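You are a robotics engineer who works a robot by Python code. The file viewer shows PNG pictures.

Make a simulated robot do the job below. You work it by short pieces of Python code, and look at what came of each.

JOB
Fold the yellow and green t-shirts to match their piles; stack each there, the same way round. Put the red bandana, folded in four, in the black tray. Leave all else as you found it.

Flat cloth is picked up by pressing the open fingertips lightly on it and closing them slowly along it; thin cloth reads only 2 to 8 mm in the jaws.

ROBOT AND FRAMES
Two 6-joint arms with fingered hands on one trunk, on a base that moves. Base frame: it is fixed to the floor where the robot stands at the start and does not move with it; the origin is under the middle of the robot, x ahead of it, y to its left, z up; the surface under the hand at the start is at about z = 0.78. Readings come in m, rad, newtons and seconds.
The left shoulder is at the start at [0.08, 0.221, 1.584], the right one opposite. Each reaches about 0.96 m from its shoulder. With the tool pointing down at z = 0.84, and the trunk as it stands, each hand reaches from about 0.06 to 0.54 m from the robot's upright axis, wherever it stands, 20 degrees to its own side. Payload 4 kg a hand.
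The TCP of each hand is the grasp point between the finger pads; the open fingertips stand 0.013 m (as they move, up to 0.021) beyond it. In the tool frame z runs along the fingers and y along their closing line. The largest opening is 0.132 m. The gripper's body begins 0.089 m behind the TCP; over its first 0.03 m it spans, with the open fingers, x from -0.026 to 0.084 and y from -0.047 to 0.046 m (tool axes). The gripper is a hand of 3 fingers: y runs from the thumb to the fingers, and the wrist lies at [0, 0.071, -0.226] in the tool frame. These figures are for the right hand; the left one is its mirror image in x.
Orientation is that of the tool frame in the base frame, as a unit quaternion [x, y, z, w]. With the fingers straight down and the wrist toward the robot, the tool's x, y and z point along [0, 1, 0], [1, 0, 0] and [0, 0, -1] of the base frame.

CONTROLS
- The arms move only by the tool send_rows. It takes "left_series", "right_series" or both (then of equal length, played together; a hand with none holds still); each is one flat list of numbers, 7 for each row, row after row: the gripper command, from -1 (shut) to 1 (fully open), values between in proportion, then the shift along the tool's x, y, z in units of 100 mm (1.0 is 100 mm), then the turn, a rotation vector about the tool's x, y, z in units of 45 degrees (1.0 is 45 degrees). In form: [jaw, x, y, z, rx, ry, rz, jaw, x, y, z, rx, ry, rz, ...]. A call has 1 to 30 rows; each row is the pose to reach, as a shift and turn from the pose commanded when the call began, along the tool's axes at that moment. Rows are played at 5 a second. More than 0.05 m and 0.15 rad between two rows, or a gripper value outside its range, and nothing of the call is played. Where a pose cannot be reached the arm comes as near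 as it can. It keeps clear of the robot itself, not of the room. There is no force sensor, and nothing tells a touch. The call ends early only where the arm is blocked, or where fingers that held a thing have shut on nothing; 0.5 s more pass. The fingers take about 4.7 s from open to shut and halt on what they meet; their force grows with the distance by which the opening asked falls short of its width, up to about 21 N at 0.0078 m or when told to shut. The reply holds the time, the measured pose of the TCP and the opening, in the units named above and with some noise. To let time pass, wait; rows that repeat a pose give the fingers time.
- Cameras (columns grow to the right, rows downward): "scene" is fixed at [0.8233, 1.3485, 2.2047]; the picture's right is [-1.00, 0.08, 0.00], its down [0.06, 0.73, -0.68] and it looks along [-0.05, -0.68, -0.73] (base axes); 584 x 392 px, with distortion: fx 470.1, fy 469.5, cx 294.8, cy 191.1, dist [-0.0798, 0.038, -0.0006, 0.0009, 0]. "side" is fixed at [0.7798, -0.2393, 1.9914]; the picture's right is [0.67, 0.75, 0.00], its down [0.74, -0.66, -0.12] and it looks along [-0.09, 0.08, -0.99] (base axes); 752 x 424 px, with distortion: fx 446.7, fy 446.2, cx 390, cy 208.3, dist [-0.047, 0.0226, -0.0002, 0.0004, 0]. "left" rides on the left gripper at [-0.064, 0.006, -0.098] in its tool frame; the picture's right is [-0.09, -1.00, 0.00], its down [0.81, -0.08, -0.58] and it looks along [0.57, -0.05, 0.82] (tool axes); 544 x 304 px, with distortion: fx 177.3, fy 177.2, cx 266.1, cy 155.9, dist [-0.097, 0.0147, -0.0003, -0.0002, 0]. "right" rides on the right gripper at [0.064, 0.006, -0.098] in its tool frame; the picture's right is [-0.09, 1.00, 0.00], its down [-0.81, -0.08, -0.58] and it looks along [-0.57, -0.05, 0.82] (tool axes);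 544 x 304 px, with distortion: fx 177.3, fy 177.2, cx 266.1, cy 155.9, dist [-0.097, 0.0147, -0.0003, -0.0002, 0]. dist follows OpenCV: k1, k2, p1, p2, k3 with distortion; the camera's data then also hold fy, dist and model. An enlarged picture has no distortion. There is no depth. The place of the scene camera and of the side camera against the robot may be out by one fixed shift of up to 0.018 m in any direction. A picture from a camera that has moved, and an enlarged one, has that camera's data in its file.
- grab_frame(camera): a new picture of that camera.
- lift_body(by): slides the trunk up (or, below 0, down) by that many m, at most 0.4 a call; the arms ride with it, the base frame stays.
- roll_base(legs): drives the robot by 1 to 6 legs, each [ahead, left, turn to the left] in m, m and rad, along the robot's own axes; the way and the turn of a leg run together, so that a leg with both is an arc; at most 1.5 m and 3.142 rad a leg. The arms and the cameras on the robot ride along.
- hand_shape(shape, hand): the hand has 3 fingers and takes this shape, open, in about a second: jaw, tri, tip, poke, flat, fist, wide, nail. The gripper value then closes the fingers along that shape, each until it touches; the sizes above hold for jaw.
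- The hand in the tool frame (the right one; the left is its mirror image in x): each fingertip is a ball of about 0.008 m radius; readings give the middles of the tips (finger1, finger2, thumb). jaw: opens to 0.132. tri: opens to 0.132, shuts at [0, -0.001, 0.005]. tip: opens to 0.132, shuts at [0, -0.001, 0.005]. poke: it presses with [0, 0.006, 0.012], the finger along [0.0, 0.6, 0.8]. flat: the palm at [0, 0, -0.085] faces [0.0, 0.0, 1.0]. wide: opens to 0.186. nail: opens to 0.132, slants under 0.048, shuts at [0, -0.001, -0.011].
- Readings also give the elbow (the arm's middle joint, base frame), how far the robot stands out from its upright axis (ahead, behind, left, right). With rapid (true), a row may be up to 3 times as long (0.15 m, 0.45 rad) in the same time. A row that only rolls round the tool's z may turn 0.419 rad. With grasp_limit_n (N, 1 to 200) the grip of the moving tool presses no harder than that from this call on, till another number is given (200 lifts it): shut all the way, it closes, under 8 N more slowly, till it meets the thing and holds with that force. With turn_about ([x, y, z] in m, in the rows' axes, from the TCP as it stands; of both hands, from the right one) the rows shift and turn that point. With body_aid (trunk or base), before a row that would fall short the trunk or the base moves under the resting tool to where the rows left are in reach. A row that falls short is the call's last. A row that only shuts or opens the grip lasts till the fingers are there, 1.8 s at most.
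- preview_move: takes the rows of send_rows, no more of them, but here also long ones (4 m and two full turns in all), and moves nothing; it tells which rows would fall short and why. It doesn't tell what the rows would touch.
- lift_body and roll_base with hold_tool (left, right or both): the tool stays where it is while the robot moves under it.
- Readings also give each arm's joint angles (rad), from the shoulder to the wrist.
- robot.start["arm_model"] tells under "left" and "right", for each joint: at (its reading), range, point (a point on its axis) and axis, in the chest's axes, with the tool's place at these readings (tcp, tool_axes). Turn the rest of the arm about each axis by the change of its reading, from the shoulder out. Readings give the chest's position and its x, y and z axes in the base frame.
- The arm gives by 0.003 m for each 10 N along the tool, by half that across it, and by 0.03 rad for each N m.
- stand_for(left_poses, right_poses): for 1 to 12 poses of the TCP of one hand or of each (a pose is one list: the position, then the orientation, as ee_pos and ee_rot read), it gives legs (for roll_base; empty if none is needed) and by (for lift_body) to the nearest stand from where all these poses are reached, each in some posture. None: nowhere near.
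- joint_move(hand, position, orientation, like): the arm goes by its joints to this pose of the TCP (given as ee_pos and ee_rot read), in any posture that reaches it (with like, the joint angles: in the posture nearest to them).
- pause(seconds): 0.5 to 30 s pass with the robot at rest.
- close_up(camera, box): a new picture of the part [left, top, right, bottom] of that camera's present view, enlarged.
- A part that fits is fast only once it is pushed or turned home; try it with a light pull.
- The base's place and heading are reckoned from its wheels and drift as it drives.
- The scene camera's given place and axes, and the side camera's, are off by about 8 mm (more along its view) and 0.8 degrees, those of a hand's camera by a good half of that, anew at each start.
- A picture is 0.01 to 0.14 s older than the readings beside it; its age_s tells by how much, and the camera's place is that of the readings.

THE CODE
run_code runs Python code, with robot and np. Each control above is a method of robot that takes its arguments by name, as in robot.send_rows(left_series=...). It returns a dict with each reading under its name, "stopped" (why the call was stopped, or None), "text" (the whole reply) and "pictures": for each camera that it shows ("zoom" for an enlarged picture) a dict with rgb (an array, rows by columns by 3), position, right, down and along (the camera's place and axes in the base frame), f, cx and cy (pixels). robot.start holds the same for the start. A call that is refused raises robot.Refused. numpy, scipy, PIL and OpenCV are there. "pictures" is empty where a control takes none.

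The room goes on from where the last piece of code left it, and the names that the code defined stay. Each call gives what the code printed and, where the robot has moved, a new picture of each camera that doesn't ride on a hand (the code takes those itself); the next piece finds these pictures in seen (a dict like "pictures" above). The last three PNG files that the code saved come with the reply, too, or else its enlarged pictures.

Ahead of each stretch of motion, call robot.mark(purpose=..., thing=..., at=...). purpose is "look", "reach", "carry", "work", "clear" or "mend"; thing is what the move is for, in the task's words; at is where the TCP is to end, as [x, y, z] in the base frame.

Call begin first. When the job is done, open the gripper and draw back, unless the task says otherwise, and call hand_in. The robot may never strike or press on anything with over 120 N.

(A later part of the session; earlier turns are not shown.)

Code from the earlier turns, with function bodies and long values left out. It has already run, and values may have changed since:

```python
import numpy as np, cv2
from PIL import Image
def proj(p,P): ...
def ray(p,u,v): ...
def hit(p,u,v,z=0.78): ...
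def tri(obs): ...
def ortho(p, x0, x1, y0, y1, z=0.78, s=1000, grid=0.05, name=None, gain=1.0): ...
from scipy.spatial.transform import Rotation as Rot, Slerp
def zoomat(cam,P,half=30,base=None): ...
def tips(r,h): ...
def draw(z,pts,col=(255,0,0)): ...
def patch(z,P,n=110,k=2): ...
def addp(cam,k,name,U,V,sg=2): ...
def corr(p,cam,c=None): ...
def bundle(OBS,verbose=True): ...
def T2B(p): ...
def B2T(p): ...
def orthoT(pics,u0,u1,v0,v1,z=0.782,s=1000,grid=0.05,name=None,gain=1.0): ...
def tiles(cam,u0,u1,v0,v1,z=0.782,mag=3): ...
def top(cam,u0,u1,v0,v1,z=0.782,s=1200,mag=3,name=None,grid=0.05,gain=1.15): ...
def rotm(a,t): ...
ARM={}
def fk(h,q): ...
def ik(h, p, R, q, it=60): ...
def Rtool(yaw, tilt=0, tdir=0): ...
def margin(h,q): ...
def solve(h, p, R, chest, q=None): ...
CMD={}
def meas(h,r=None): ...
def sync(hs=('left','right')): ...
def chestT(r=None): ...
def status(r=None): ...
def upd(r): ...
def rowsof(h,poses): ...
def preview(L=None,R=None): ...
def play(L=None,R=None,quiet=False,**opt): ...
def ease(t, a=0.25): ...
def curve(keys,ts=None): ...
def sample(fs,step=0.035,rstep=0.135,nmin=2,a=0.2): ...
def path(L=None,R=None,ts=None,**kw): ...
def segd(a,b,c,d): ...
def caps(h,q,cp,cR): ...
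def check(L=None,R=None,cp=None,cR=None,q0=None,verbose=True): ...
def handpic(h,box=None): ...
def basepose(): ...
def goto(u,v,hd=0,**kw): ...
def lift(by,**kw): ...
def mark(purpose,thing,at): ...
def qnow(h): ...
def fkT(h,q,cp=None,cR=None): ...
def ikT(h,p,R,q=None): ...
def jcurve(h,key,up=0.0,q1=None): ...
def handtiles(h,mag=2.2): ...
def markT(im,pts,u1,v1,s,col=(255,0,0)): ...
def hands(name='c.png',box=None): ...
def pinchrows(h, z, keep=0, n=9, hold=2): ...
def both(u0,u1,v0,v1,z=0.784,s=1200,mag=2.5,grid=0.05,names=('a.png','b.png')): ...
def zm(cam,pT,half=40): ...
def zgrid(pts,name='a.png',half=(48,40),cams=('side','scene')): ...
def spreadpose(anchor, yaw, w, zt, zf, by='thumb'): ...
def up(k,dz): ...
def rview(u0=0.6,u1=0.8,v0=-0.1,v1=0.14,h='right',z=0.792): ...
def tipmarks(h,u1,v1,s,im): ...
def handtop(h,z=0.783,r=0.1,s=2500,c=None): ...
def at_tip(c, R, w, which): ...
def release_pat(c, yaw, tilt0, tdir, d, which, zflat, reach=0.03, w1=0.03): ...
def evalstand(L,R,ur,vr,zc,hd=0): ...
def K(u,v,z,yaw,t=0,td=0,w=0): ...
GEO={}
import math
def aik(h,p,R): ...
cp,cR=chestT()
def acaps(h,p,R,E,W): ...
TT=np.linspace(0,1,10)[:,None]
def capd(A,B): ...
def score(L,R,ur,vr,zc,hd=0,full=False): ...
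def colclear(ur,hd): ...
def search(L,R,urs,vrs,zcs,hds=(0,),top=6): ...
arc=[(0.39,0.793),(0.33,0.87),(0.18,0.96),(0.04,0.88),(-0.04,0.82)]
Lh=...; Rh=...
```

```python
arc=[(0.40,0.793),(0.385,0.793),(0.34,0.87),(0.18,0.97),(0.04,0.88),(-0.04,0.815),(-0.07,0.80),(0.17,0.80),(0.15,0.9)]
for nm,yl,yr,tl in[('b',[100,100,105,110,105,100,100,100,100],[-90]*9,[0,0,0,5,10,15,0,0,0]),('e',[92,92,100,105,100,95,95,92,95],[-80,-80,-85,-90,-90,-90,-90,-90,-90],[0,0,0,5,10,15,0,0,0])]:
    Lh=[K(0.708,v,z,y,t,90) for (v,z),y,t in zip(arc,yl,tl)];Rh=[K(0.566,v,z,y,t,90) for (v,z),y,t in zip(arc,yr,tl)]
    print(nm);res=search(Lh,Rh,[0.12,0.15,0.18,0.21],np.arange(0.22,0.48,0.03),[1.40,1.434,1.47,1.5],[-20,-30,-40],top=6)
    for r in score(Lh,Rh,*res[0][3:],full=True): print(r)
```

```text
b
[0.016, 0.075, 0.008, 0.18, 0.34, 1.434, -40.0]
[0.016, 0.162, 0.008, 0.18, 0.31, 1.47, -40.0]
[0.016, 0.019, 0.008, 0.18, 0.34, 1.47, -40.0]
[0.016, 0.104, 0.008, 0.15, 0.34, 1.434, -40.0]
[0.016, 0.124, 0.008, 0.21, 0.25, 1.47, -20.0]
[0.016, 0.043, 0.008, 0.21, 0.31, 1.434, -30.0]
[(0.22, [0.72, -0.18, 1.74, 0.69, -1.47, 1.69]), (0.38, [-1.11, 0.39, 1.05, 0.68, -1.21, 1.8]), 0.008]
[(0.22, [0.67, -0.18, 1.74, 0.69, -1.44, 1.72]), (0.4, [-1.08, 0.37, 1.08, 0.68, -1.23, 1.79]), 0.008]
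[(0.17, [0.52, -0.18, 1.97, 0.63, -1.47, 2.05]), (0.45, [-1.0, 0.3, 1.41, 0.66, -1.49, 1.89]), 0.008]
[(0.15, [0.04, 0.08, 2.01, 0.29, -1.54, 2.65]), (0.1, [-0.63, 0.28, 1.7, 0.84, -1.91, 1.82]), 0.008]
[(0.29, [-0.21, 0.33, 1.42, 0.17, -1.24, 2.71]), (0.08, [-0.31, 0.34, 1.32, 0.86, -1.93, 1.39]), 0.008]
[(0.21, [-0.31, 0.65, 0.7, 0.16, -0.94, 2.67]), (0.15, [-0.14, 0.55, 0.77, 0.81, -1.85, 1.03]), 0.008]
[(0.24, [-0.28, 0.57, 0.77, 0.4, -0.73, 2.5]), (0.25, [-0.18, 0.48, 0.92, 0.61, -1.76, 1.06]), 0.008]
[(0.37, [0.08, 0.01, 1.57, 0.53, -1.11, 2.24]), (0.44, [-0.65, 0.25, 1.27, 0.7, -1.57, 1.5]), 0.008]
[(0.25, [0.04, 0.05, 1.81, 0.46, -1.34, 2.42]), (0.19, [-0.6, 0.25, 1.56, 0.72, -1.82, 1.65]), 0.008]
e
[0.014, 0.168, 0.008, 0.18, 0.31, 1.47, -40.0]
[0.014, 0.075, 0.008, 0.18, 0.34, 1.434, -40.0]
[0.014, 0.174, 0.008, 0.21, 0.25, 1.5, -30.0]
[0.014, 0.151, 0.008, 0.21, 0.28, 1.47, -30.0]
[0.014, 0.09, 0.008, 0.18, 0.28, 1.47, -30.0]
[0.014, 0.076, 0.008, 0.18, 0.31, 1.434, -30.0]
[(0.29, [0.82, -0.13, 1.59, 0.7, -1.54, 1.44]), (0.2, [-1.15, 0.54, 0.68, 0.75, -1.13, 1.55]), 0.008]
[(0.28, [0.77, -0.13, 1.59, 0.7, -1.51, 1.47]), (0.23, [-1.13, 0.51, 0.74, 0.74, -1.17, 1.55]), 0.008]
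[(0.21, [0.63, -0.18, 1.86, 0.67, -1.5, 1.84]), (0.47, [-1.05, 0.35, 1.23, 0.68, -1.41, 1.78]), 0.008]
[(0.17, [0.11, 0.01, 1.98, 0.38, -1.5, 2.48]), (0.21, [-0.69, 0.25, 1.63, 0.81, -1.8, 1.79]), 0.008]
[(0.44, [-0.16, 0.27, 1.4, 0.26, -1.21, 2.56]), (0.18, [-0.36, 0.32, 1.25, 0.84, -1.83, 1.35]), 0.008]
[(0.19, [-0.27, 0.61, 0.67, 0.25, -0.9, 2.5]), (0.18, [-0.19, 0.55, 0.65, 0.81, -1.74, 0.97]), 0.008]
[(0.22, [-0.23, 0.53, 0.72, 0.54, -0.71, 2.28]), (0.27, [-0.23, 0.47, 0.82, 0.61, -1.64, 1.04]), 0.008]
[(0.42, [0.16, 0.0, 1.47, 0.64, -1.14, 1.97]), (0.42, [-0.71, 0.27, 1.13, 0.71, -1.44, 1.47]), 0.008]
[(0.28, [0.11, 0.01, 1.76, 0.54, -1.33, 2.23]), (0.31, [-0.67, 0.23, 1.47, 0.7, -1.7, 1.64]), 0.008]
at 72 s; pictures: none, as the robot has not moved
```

```python
def asif(Q,ur,vr,zc,hd):
    if Q is None: return None
    cp,_=chestT();u0,v0,h0=basepose();A=Rot.from_euler('z',h0-np.radians(hd)).as_matrix()
    return [(np.array([u0,v0,cp[2]])+A@(p-np.array([ur,vr,zc])),A@R,w) for p,R,w in Q]
ST=(0.19,0.29,1.475,-30)
print(score(Lh,Rh,*ST))
t=preview(asif([up(Lh[0],0.06)]+Lh,*ST),asif([up(Rh[0],0.06)]+Rh,*ST));print(t)
```

```text
(0.01643708215303269, 0.0077633333666587805)
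every row is in reach
left fingertips at the last pose, as now bent (base frame): [[0.652, 0.162, 0.855], [0.63, 0.153, 0.855], [0.659, 0.114, 0.856]]
right fingertips at the last pose, as now bent (base frame): [[0.533, 0.074, 0.854], [0.51, 0.067, 0.854], [0.507, 0.115, 0.856]]
at 72 s; pictures: scene, side
```

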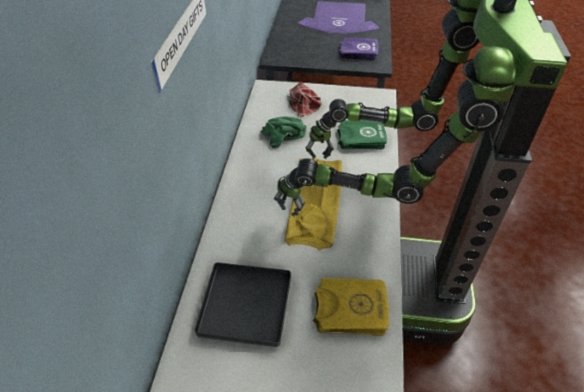

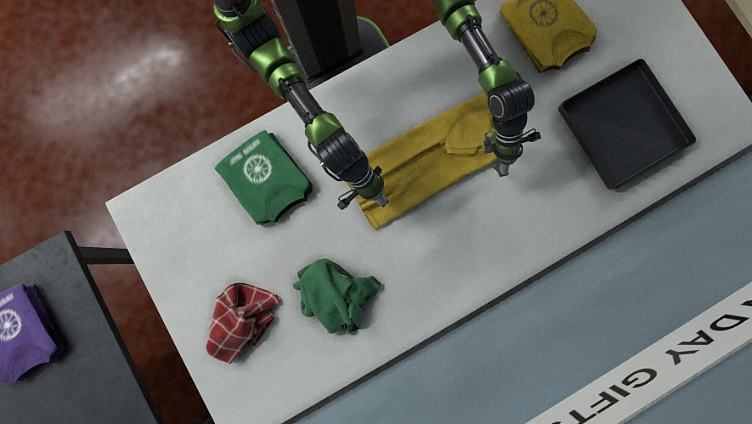

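```python
mark('reach','yellow t-shirt shoulders',[0.708,0.40,0.84])
wl,wr=CMD['left'][2],CMD['right'][2]
lift(0.041);goto(0.19,0.29,-30)
CMD['left'][2],CMD['right'][2]=wl,wr
L,R=path([K(0.76,0.33,0.885,108,w=0.032),K(0.710,0.398,0.838,92,w=0.032)],[K(0.57,0.2,0.885,-128,w=0.032),K(0.566,0.398,0.838,-80,w=0.032)],ts=[0,0.58,1],step=0.045)
check(L,R);t=preview(L,R);print(t[:300])
if 'short' not in t:
    play(L,R)
    Image.fromarray(np.hstack([handtop('left',0.787),handtop('right',0.787)])).save('c.png')
    _=both(0.45,0.8,-0.15,0.5,s=1500)
```

```text
t=72.8 stopped: None chest [0.094 0.13  1.475] hd 0.1
  left [0.7263 0.3031 0.8949] err [0. 0. 0.] rot 0.000 w 0.0292 tips [[-0.0128, 0.0231, 0.0044], [0.0117, 0.0226, 0.0056], [-0.0002, -0.0243, 0.0045]] q [-0.05, 0.28, 1.38, 0.19, -0.99, 2.85]
  right [ 0.6437 -0.0263  0.8913] err [0. 0. 0.] rot 0.000 w 0.0292 tips [[0.0124, 0.0236, 0.0059], [-0.0122, 0.0236, 0.0057], [0.0003, -0.0244, 0.0043]] q [-0.11, 0.06, 1.66, 0.16, -1.04, 2.9]
base [ 0.1906  0.2897 -0.5346]
t=75.3 stopped: None chest [0.197 0.288 1.475] hd -30.6
  left [0.8296 0.1157 0.8946] err [0. 0. 0.] rot 0.000 w 0.0292 tips [[-0.0128, 0.0231, 0.0044], [0.0117, 0.0226, 0.0056], [-0.0002, -0.0243, 0.0045]] q [-0.05, 0.28, 1.39, 0.19, -0.99, 2.85]
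  right [ 0.5916 -0.1259  0.8916] err [0. 0. 0.] rot 0.000 w 0.0292 tips [[0.0124, 0.0236, 0.0059], [-0.0122, 0.0236, 0.0057], [0.0003, -0.0244, 0.0043]] q [-0.11, 0.07, 1.66, 0.15, -1.04, 2.9]
n 19 {'left': 'err 0.0001 marg 0.16@(0, 5) dq 0.11', 'right': 'err 0.0001 marg 0.12@(0, 5) dq 0.11'} arms 0.001 zmin 0.918 umax 0.895
every row is in reach
left fingertips at the last pose, as now bent (base frame): [[0.793, 0.262, 0.833], [0.769, 0.266, 0.833], [0.773, 0.218, 0.834]]
right fingertips at the last pose, as now bent (base frame): [[0.647, 0.248, 0.832], [0.623, 0.249, 0.832], [0.637, 0.295, 0.834]]
t=80.4 stopped: None chest [0.196 0.29  1.475] hd -30.7
  left [0.7095 0.3977 0.8377] err [-0.5 -0.3 -0.3] rot 0.005 w 0.0308 tips [[-0.0116, 0.0243, 0.005], [0.0127, 0.0243, 0.0051], [-0.0005, -0.025, 0.0041]] q [0.62, -0.13, 1.71, 0.7, -1.61, 1.54]
  right [0.5659 0.3982 0.8377] err [-0.1  0.2 -0.3] rot 0.005 w 0.0304 tips [[0.0119, 0.0241, 0.0065], [-0.0122, 0.0236, 0.0057], [0.0002, -0.0257, 0.004]] q [-1.1, 0.36, 1.1, 0.68, -1.24, 1.81]
at 80 s; pictures: scene, side, c.png, a.png, b.png
```

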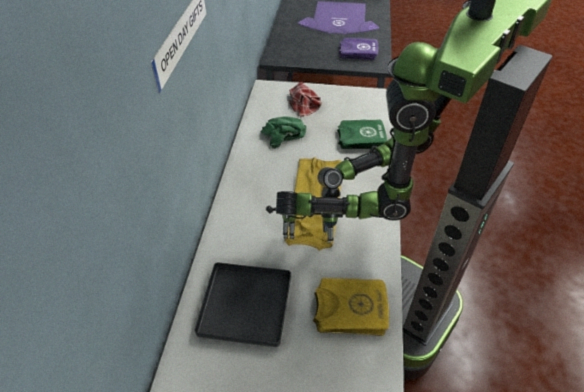

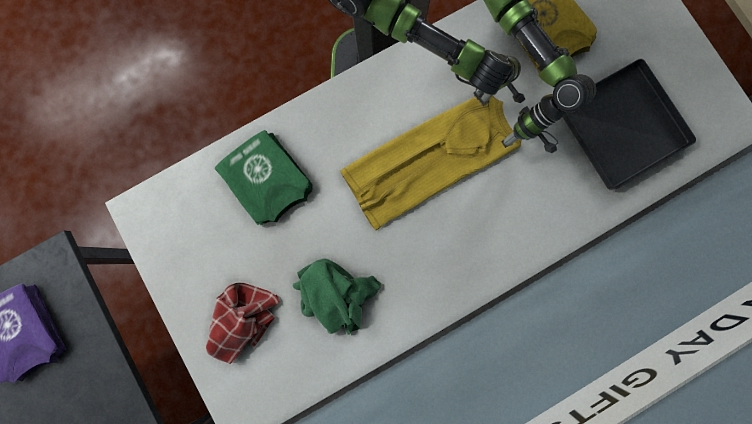

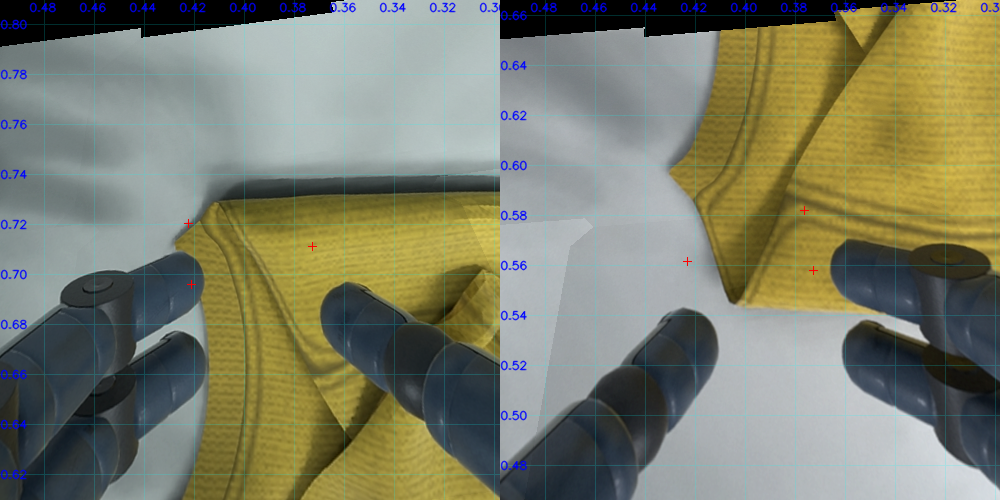

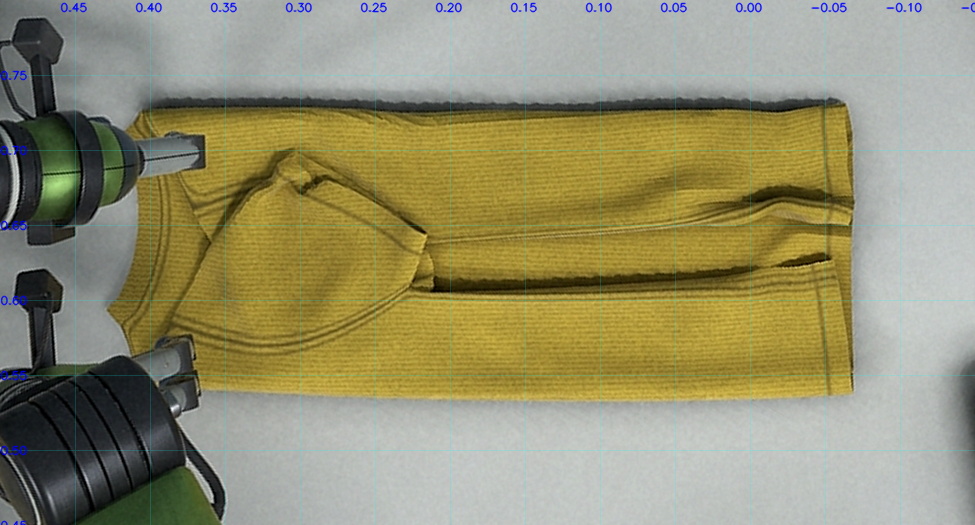

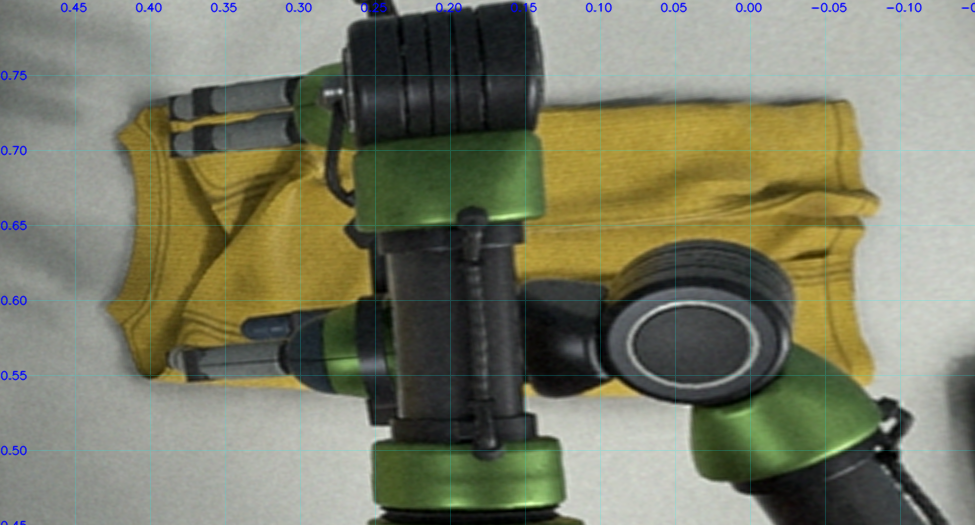

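```python
def Rlean(yaw,a):
    # a>0: thumb lower than the fingers
    return Rtool(yaw)@Rot.from_rotvec([-np.radians(a),0,0]).as_matrix()
def closing(c,R,w0,which,n=6,hold=2,dz=0):
    out=[at_tip(np.array(c)+[0,0,dz*i/n],R,w0*(1-i/n),which) for i in range(1,n+1)]
    return out+[out[-1]]*hold
RL,RR=Rlean(92,0),Rlean(-80,6)
cl=[0.712,0.378,0.7905];cr=[0.569,0.371,0.7915]
L,R=path([at_tip(cl,RL,0.032,'thumb')],[at_tip(cr,RR,0.032,'fingers')],step=0.013,a=0.4)
print(L[-1][0],R[-1][0],preview(L,R)[:40])
play(L,R)
mark('work','pinch yellow t-shirt shoulders',[0.712,0.387,0.794])
play(closing(cl,RL,0.032,'thumb'),closing(cr,RR,0.032,'fingers'))
mark('work','fold yellow t-shirt in half',[0.71,-0.04,0.82])
L,R=path([K(0.712,0.372,0.83,95)],[K(0.567,0.366,0.83,-82)],step=0.013)
play(L,R)
_=hands()
zgrid([[0.64,0.37,0.81]],half=(60,45))
```

```text
[0.71114496 0.40248508 0.7941    ] [0.56476452 0.39502061 0.79396393] every row is in reach
left fingertips at
t=82.0 stopped: None chest [0.194 0.29  1.475] hd -30.7
  left [0.7114 0.4015 0.7966] err [ 0.2 -1.   2.5] rot 0.007 w 0.0316 tips [[-0.0116, 0.0243, 0.005], [0.0127, 0.0243, 0.0051], [-0.0004, -0.0243, 0.0044]] q [0.64, -0.1, 1.56, 0.7, -1.52, 1.45]
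  right [0.5645 0.3958 0.7967] err [-0.2  0.8  2.7] rot 0.004 w 0.0315 tips [[0.0119, 0.0241, 0.0065], [-0.0119, 0.0238, 0.0046], [-0.0001, -0.0238, 0.0042]] q [-1.14, 0.43, 0.89, 0.6, -1.13, 1.78]
t=84.2 stopped: None chest [0.195 0.29  1.475] hd -30.7
  left [0.7113 0.3873 0.7949] err [-0.3 -0.2  0.8] rot 0.005 w 0.0066 tips [[-0.0128, 0.0059, 0.003], [0.0119, 0.0065, 0.0037], [-0.0005, -0.004, 0.0005]] q [0.59, -0.11, 1.57, 0.7, -1.49, 1.48]
  right [0.5673 0.3806 0.796 ] err [-0.1  0.2  0.5] rot 0.004 w 0.009 tips [[0.0123, 0.0071, 0.0032], [-0.0116, 0.0081, 0.0047], [-0.0001, -0.0061, -0.0002]] q [-1.11, 0.41, 0.93, 0.6, -1.15, 1.78]
t=85.6 stopped: None chest [0.196 0.29  1.475] hd -30.7
  left [0.7113 0.3718 0.8297] err [-0.7 -0.2 -0.3] rot 0.006 w 0.0037 tips [[-0.0114, 0.0049, 0.0032], [0.0117, 0.0056, 0.0026], [0.0001, -0.0023, 0.0003]] q [0.54, -0.13, 1.69, 0.7, -1.52, 1.62]
  right [0.5664 0.3655 0.8299] err [-0.6 -0.5 -0.1] rot 0.004 w 0.0083 tips [[0.0123, 0.0071, 0.0032], [-0.0116, 0.0081, 0.0047], [-0.0001, -0.0061, -0.0002]] q [-1.04, 0.31, 1.16, 0.68, -1.26, 1.79]
at 86 s; pictures: scene, side, c.png, a.png
```

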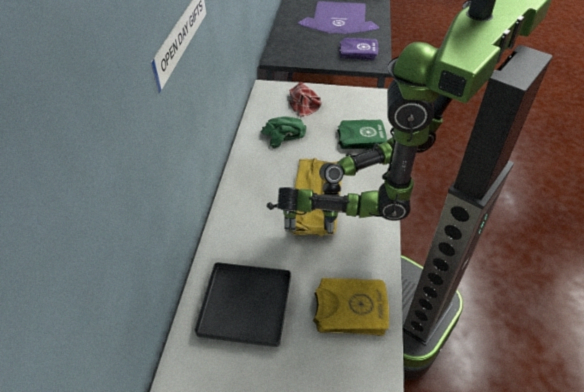

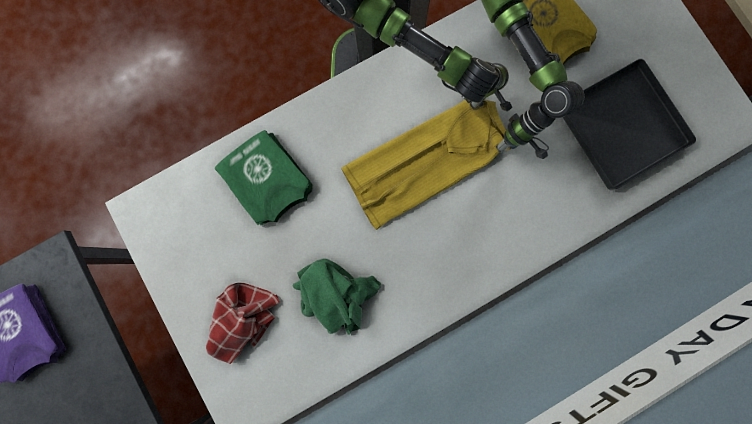

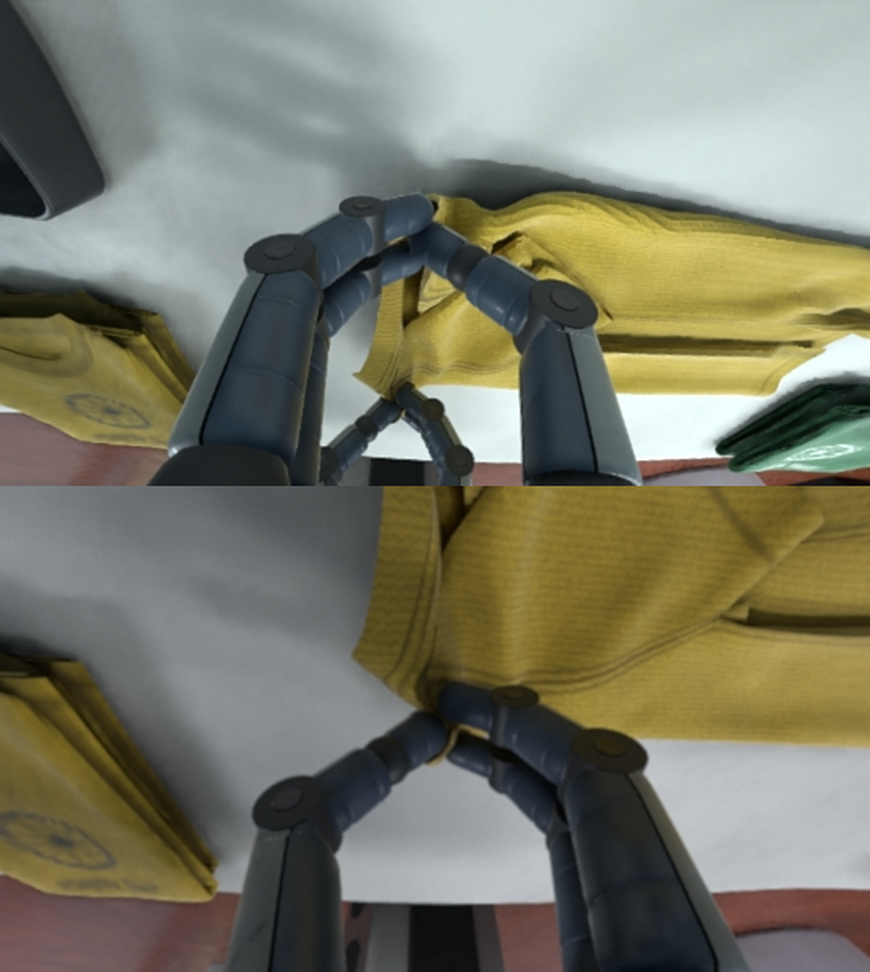

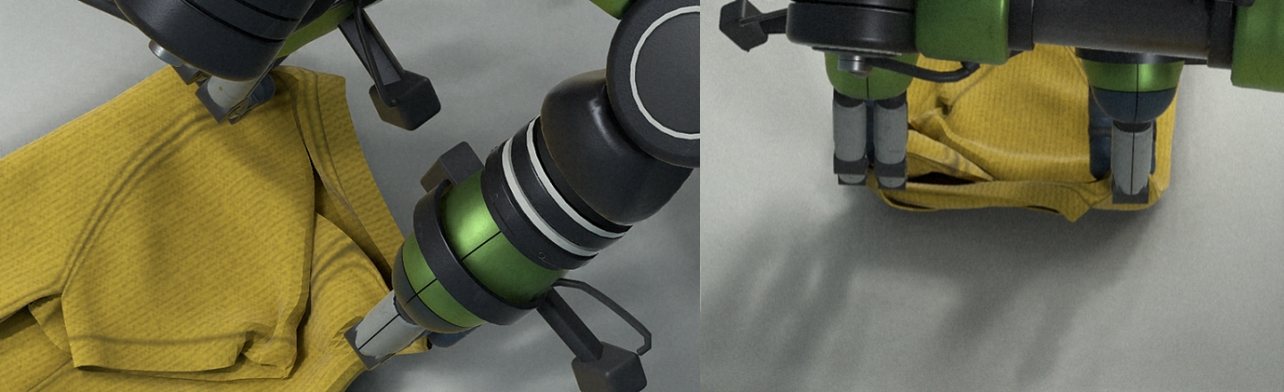

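```python
z=handpic('left',[220,100,380,200]);Image.fromarray(np.clip(z['rgb']*1.1,0,255).astype(np.uint8)).resize((1088,608)).save('c.png')
z=handpic('right',[200,0,400,110]);Image.fromarray(np.clip(z['rgb']*1.4,0,255).astype(np.uint8)).resize((1088,608)).save('b.png')
zgrid([[0.70,0.35,0.81]],half=(35,22))
```

```text
at 86 s; pictures: c.png, b.png, a.png
```

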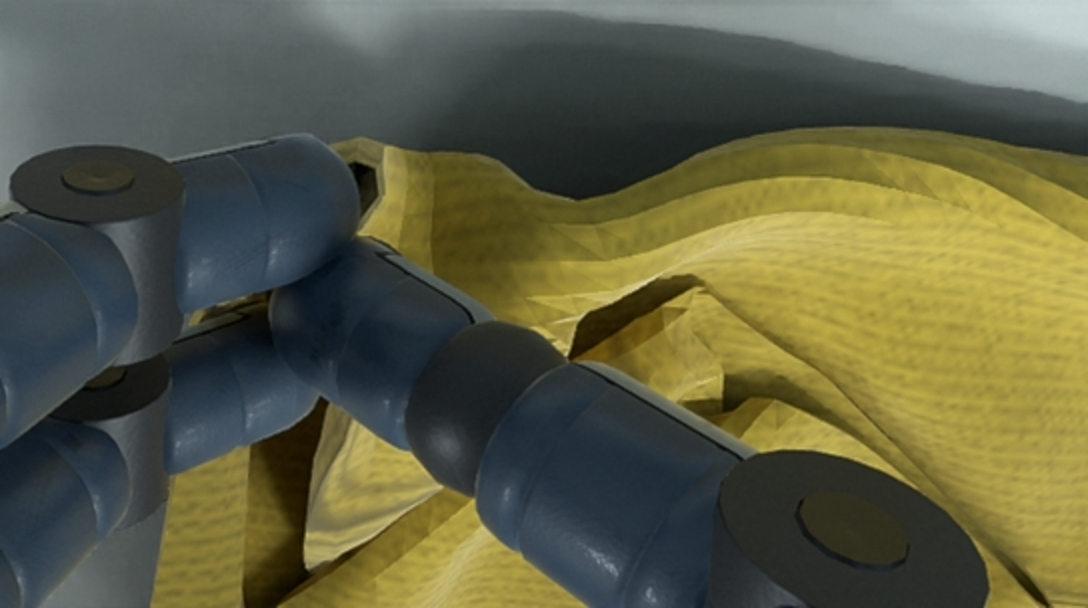

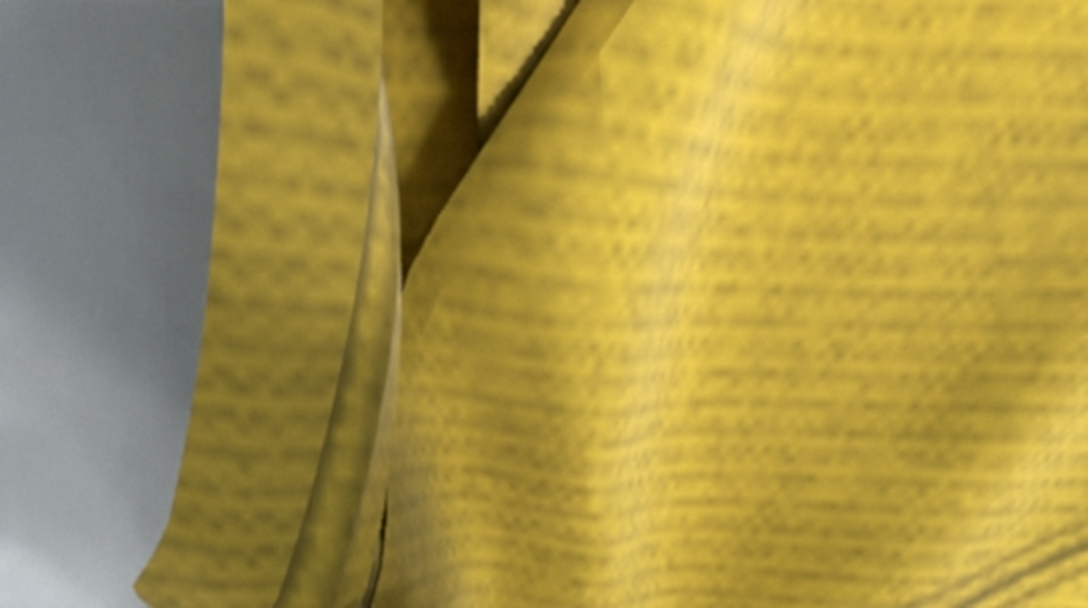

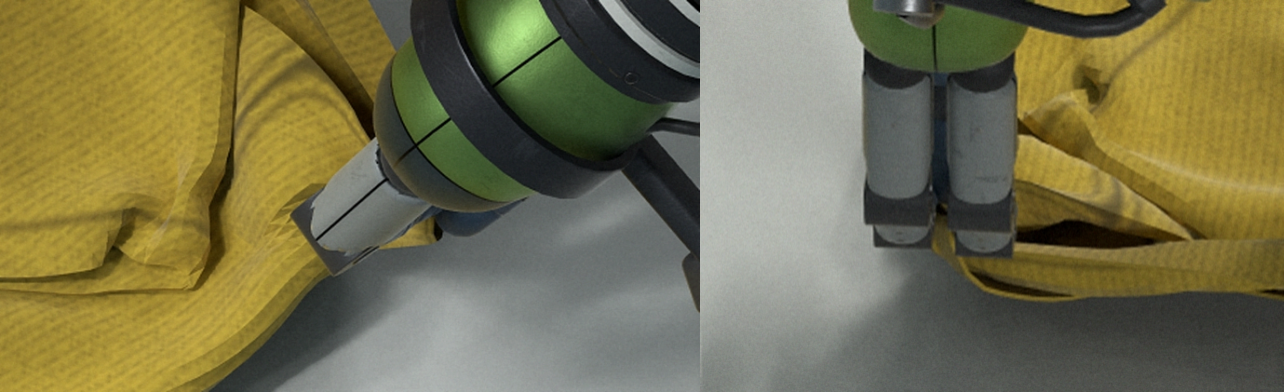

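```python
KL=[K(0.712,0.305,0.918,100,2,90),K(0.712,0.18,0.985,103,6,90),K(0.712,0.06,0.915,100,12,90),K(0.712,-0.025,0.838,96,17,90)]
KR=[K(0.567,0.300,0.903,-85,2,90),K(0.567,0.183,0.963,-89,6,90),K(0.567,0.08,0.903,-90,12,90),K(0.567,0.0,0.835,-90,17,90)]
L,R=path(KL,KR,ts=[0,1,1.25+1,3.5,4.55],step=0.025)
check(L,R);t=preview(L,R);print(t[:300])
if 'short' not in t:
    play(L,R)
    _=both(0.45,0.8,-0.15,0.3,s=2000);_=hands()
```

```text
n 29 {'left': 'err 0.0002 marg 0.44@(21, 5) dq 0.12', 'right': 'err 0.0001 marg 0.16@(24, 4) dq 0.07'} arms 0.008 zmin 0.909 umax 0.799
every row is in reach
left fingertips at the last pose, as now bent (base frame): [[0.703, -0.168, 0.837], [0.68, -0.165, 0.836], [0.691, -0.176, 0.837]]
right fingertips at the last pose, as now bent (base frame): [[0.565, -0.126, 0.83], [0.541, -0.122, 0.829], [0.555, -0.113, 0.837]]
t=92.7 stopped: None chest [0.196 0.286 1.475] hd -30.7
  left [ 0.7113 -0.0257  0.838 ] err [-0.7 -0.7 -0. ] rot 0.007 w 0.0024 tips [[-0.0114, 0.0049, 0.0032], [0.0117, 0.0056, 0.0026], [0.0002, -0.0019, 0.0001]] q [-0.42, 0.58, 0.79, 0.21, -1.0, 2.53]
  right [ 5.665e-01 -3.000e-04  8.349e-01] err [-0.5 -0.3 -0.1] rot 0.007 w 0.0083 tips [[0.0123, 0.0071, 0.0032], [-0.0116, 0.0081, 0.0047], [-0.0001, -0.0061, -0.0002]] q [-0.11, 0.23, 1.2, 0.91, -1.84, 1.2]
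at 93 s; pictures: scene, side, a.png, b.png, c.png
```

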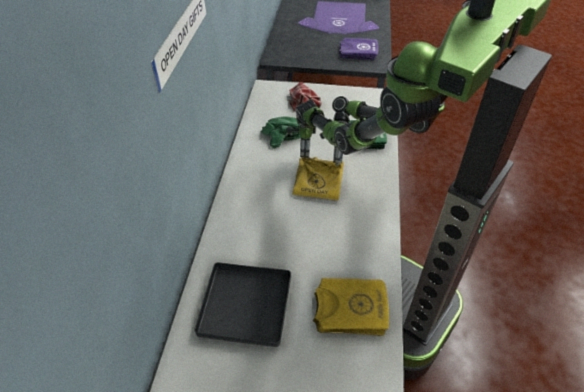

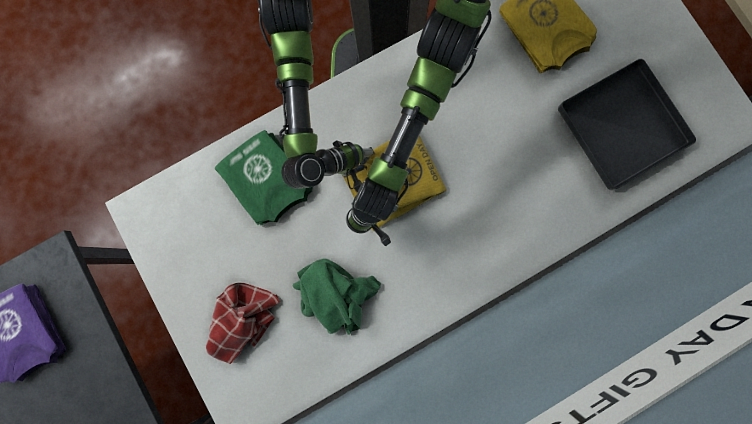

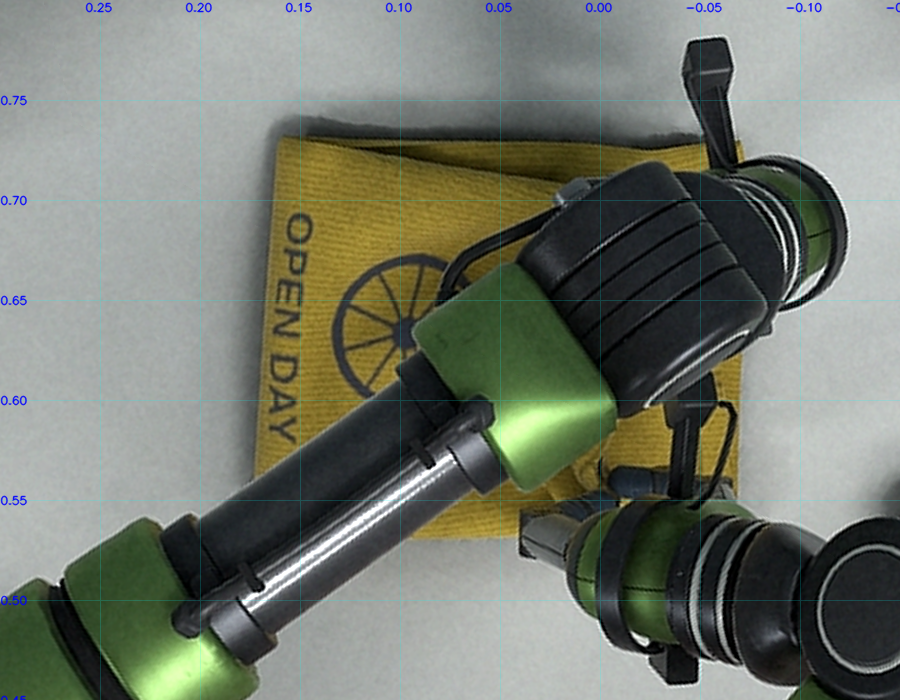

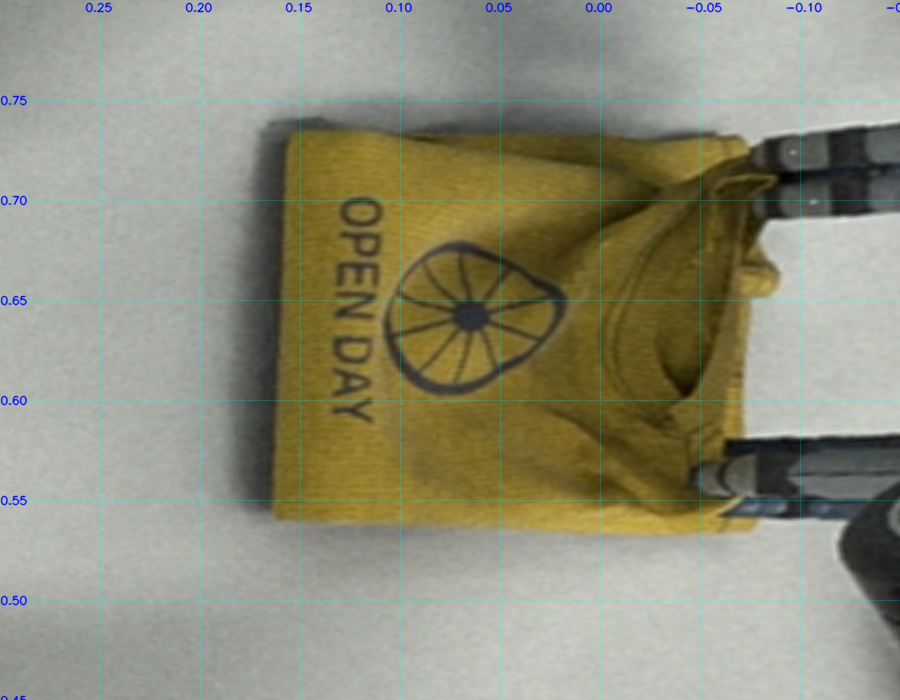

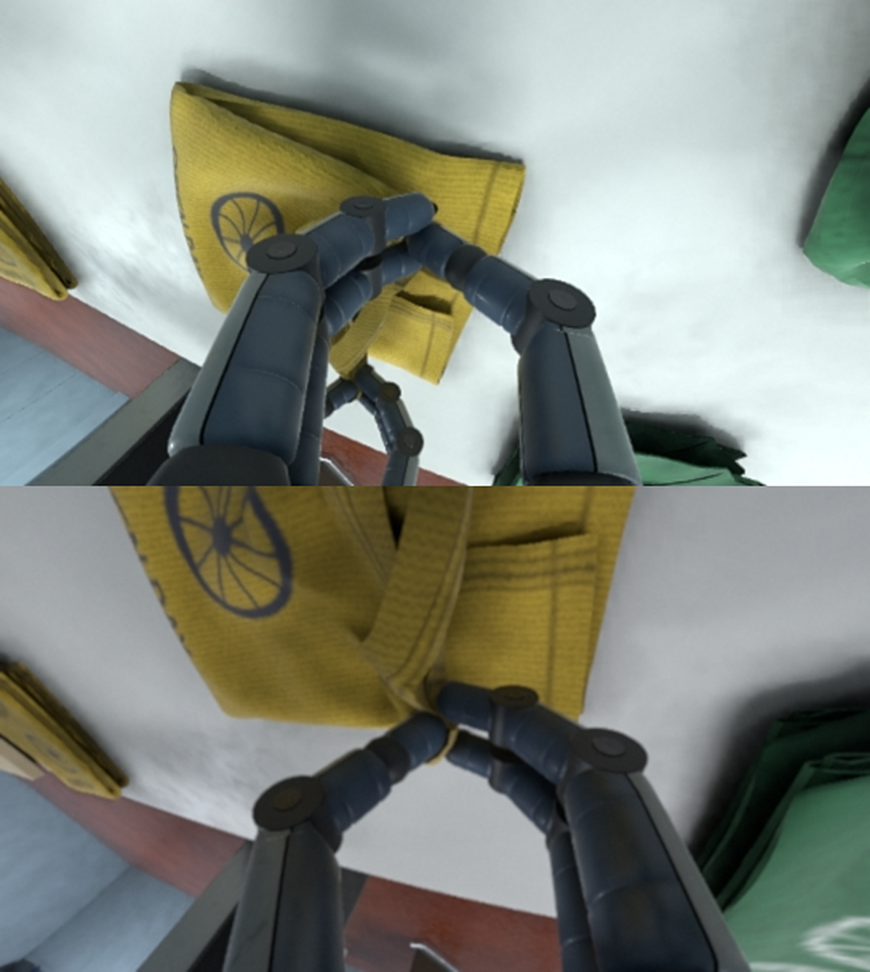

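```python
cl=[0.714,-0.042,0.805];cr=[0.564,-0.012,0.804]
L,R=path([at_tip(cl,Rtool(96,20,90),0,'fingers')],[at_tip(cr,Rtool(-90,20,90),0,'thumb')],step=0.009)
n0=len(L)
L+=release_pat(cl,96,20,90,(0.1,-1),'fingers',0.801,0.03,0.026);R+=release_pat(cr,-90,20,90,(-0.1,-1),'thumb',0.801,0.035,0.026)
L.append(up(L[-1],0.025));R.append(up(R[-1],0.025))
check(L,R);t=preview(L,R);print(t[:200])
if 'short' not in t:
    play(L[:n0],R[:n0])
    _=both(0.45,0.8,-0.15,0.3,s=2000);_=hands()
```

```text
n 21 {'left': 'err 0.0240 marg 0.18@(8, 2) dq 0.21', 'right': 'err 0.0002 marg 0.15@(20, 4) dq 0.09'} arms 0.014 zmin 0.876 umax 0.806
left hand would fall short: row 4, 5, 6, 7, 8 (row 4: the arm is stretched; short by 0.005 m and 0.0 rad; another posture of the arm reaches the last pose; with body_aid the robot looks for a place fr
at 93 s; pictures: scene, side
```

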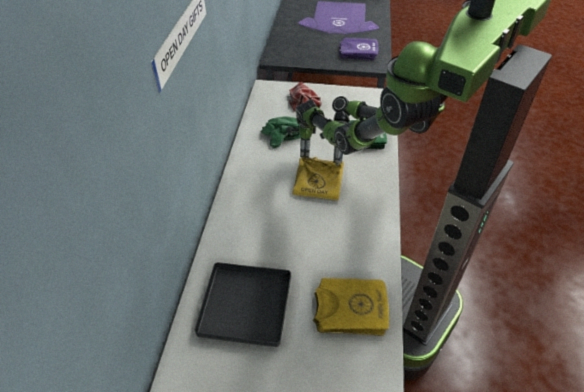

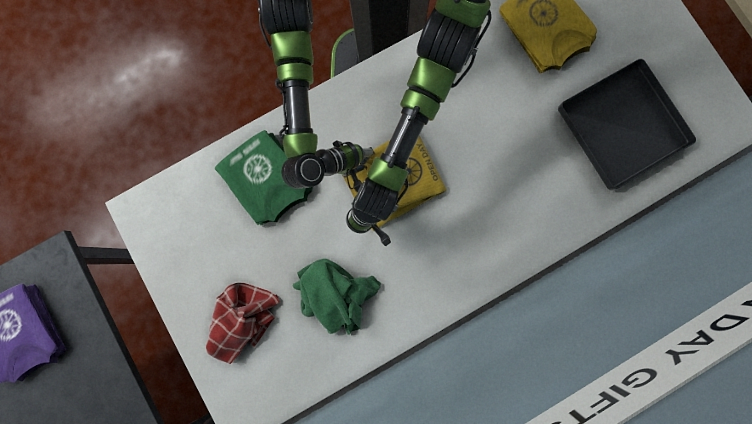

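```python
L,R=path([at_tip(cl,Rtool(98,6,90),0,'fingers')],[at_tip(cr,Rtool(-90,17,90),0,'thumb')],step=0.009)
n0=len(L)
L+=release_pat(cl,98,4,90,(0.1,-1),'fingers',0.801,0.03,0.026);R+=release_pat(cr,-90,17,90,(-0.1,-1),'thumb',0.801,0.035,0.026)
L.append(up(L[-1],0.025));R.append(up(R[-1],0.025))
check(L,R);t=preview(L,R);print(t[:200])
if 'short' not in t:
    play(L[:n0],R[:n0])
    _=both(0.45,0.8,-0.15,0.3,s=2000);_=hands()
```

```text
n 21 {'left': 'err 0.0037 marg 0.22@(16, 2) dq 0.20', 'right': 'err 0.0002 marg 0.15@(20, 4) dq 0.09'} arms 0.014 zmin 0.879 umax 0.807
every row is in reach
left fingertips at the last pose, as now bent (base frame): [[0.697, -0.238, 0.853], [0.673, -0.235, 0.852], [0.684, -0.244, 0.856]]
right fingertips at the last pose, as now ben
t=94.5 stopped: None chest [0.196 0.286 1.475] hd -30.7
  left [ 0.7156 -0.0518  0.8092] err [ 0.4 -0.5  0.2] rot 0.003 w 0.001 tips [[-0.0118, 0.003, 0.0023], [0.0122, 0.0033, 0.0024], [-0.0006, -0.0002, -0.0009]] q [-0.4, 0.58, 0.68, 0.38, -0.76, 2.43]
  right [ 0.564  -0.0226  0.8053] err [ 0.  -0.5  0.6] rot 0.007 w 0.0083 tips [[0.0123, 0.0071, 0.0032], [-0.0116, 0.0081, 0.0047], [-0.0001, -0.0061, -0.0002]] q [-0.06, 0.29, 1.03, 0.87, -1.8, 1.08]
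at 96 s; pictures: scene, side, a.png, b.png, c.png
```

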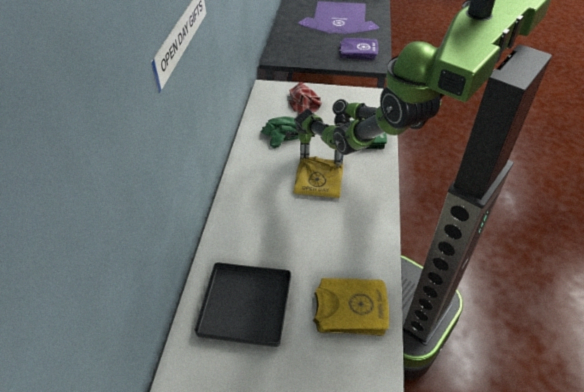

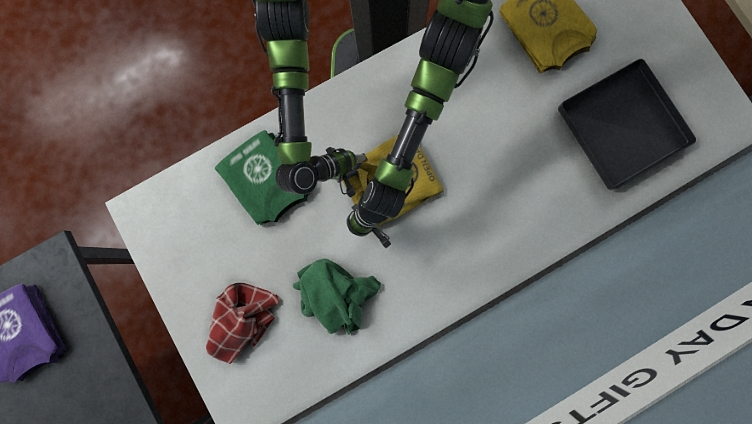

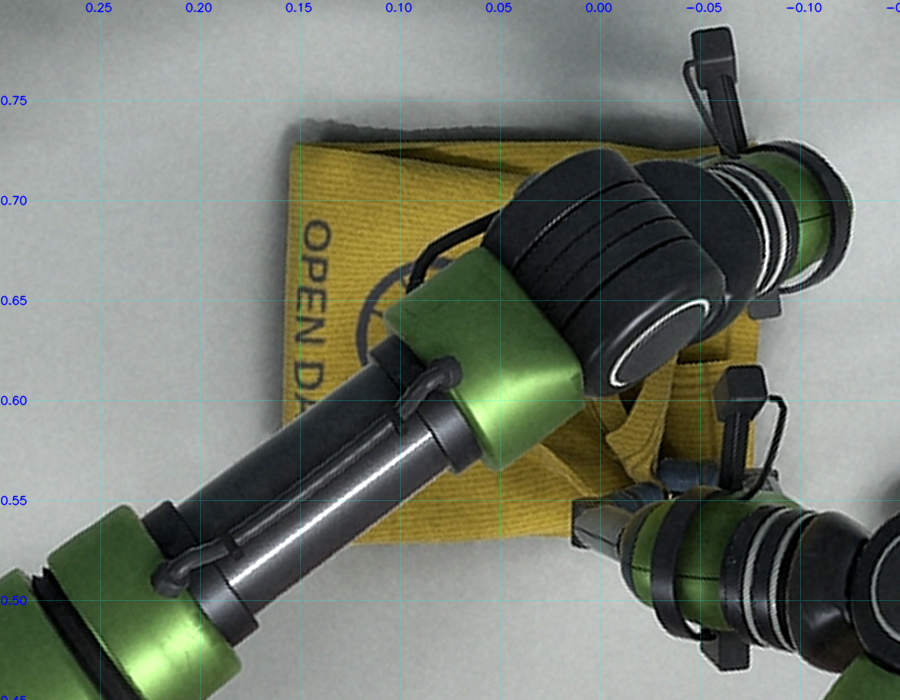

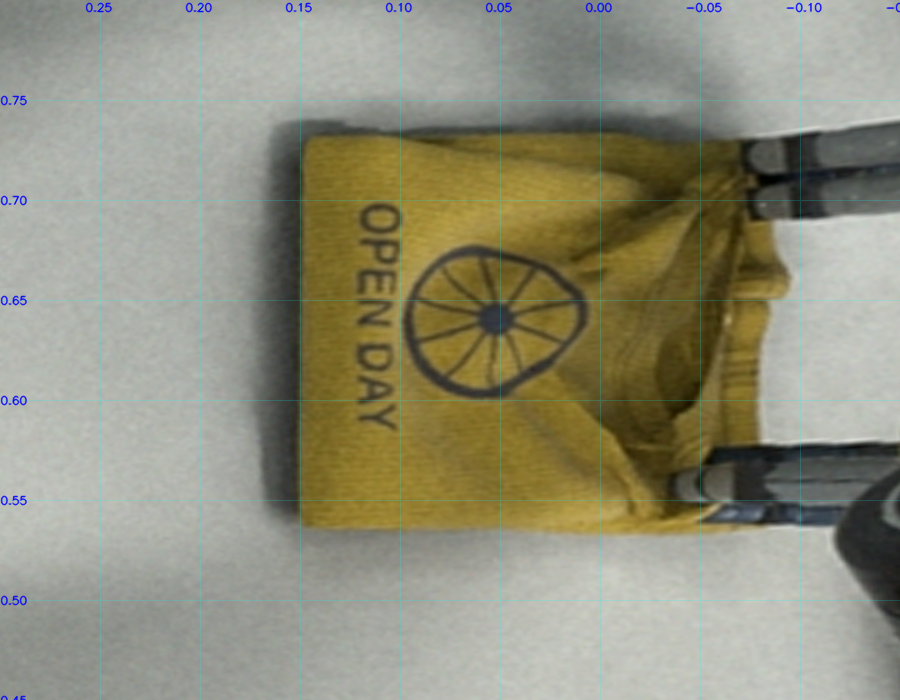

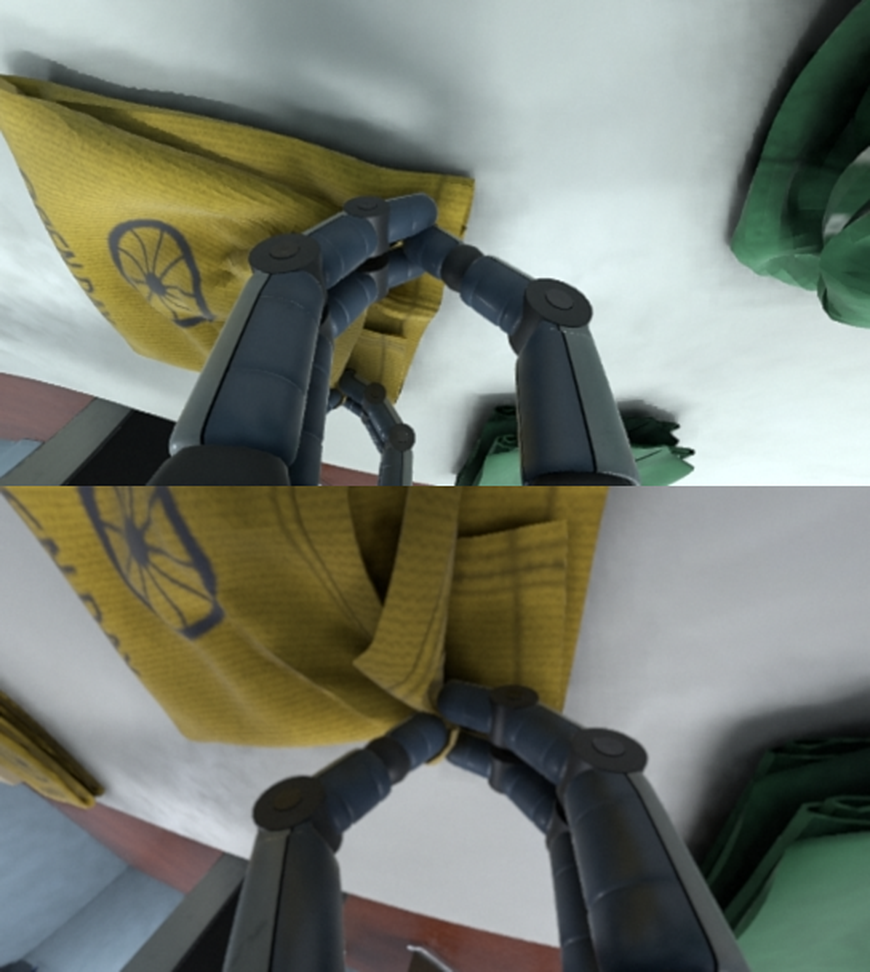

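```python
L2=L[n0:];R2=R[n0:]
print(preview(L2,R2)[:60])
mark('clear','yellow t-shirt shoulders',L2[-1][0])
play(L2,R2)
_=both(0.45,0.8,-0.15,0.3,s=2000);_=hands()
```

```text
every row is in reach
left fingertips at the last pose, as n
t=103.6 stopped: None chest [0.196 0.287 1.475] hd -30.7
  left [ 0.7199 -0.0943  0.8559] err [-0.1  0.  -0.1] rot 0.003 w 0.0255 tips [[-0.0121, 0.0221, 0.0057], [0.0127, 0.0208, 0.0053], [0.0001, -0.0219, 0.0043]] q [-0.41, 0.59, 0.79, 0.43, -0.79, 2.44]
  right [ 0.5594 -0.0705  0.8549] err [-0.9 -0.3  0.3] rot 0.005 w 0.0248 tips [[0.0127, 0.0209, 0.0049], [-0.0121, 0.0207, 0.0049], [0.0002, -0.0214, 0.0036]] q [-0.08, 0.2, 1.39, 0.65, -1.87, 1.22]
at 104 s; pictures: scene, side, a.png, b.png, c.png
```

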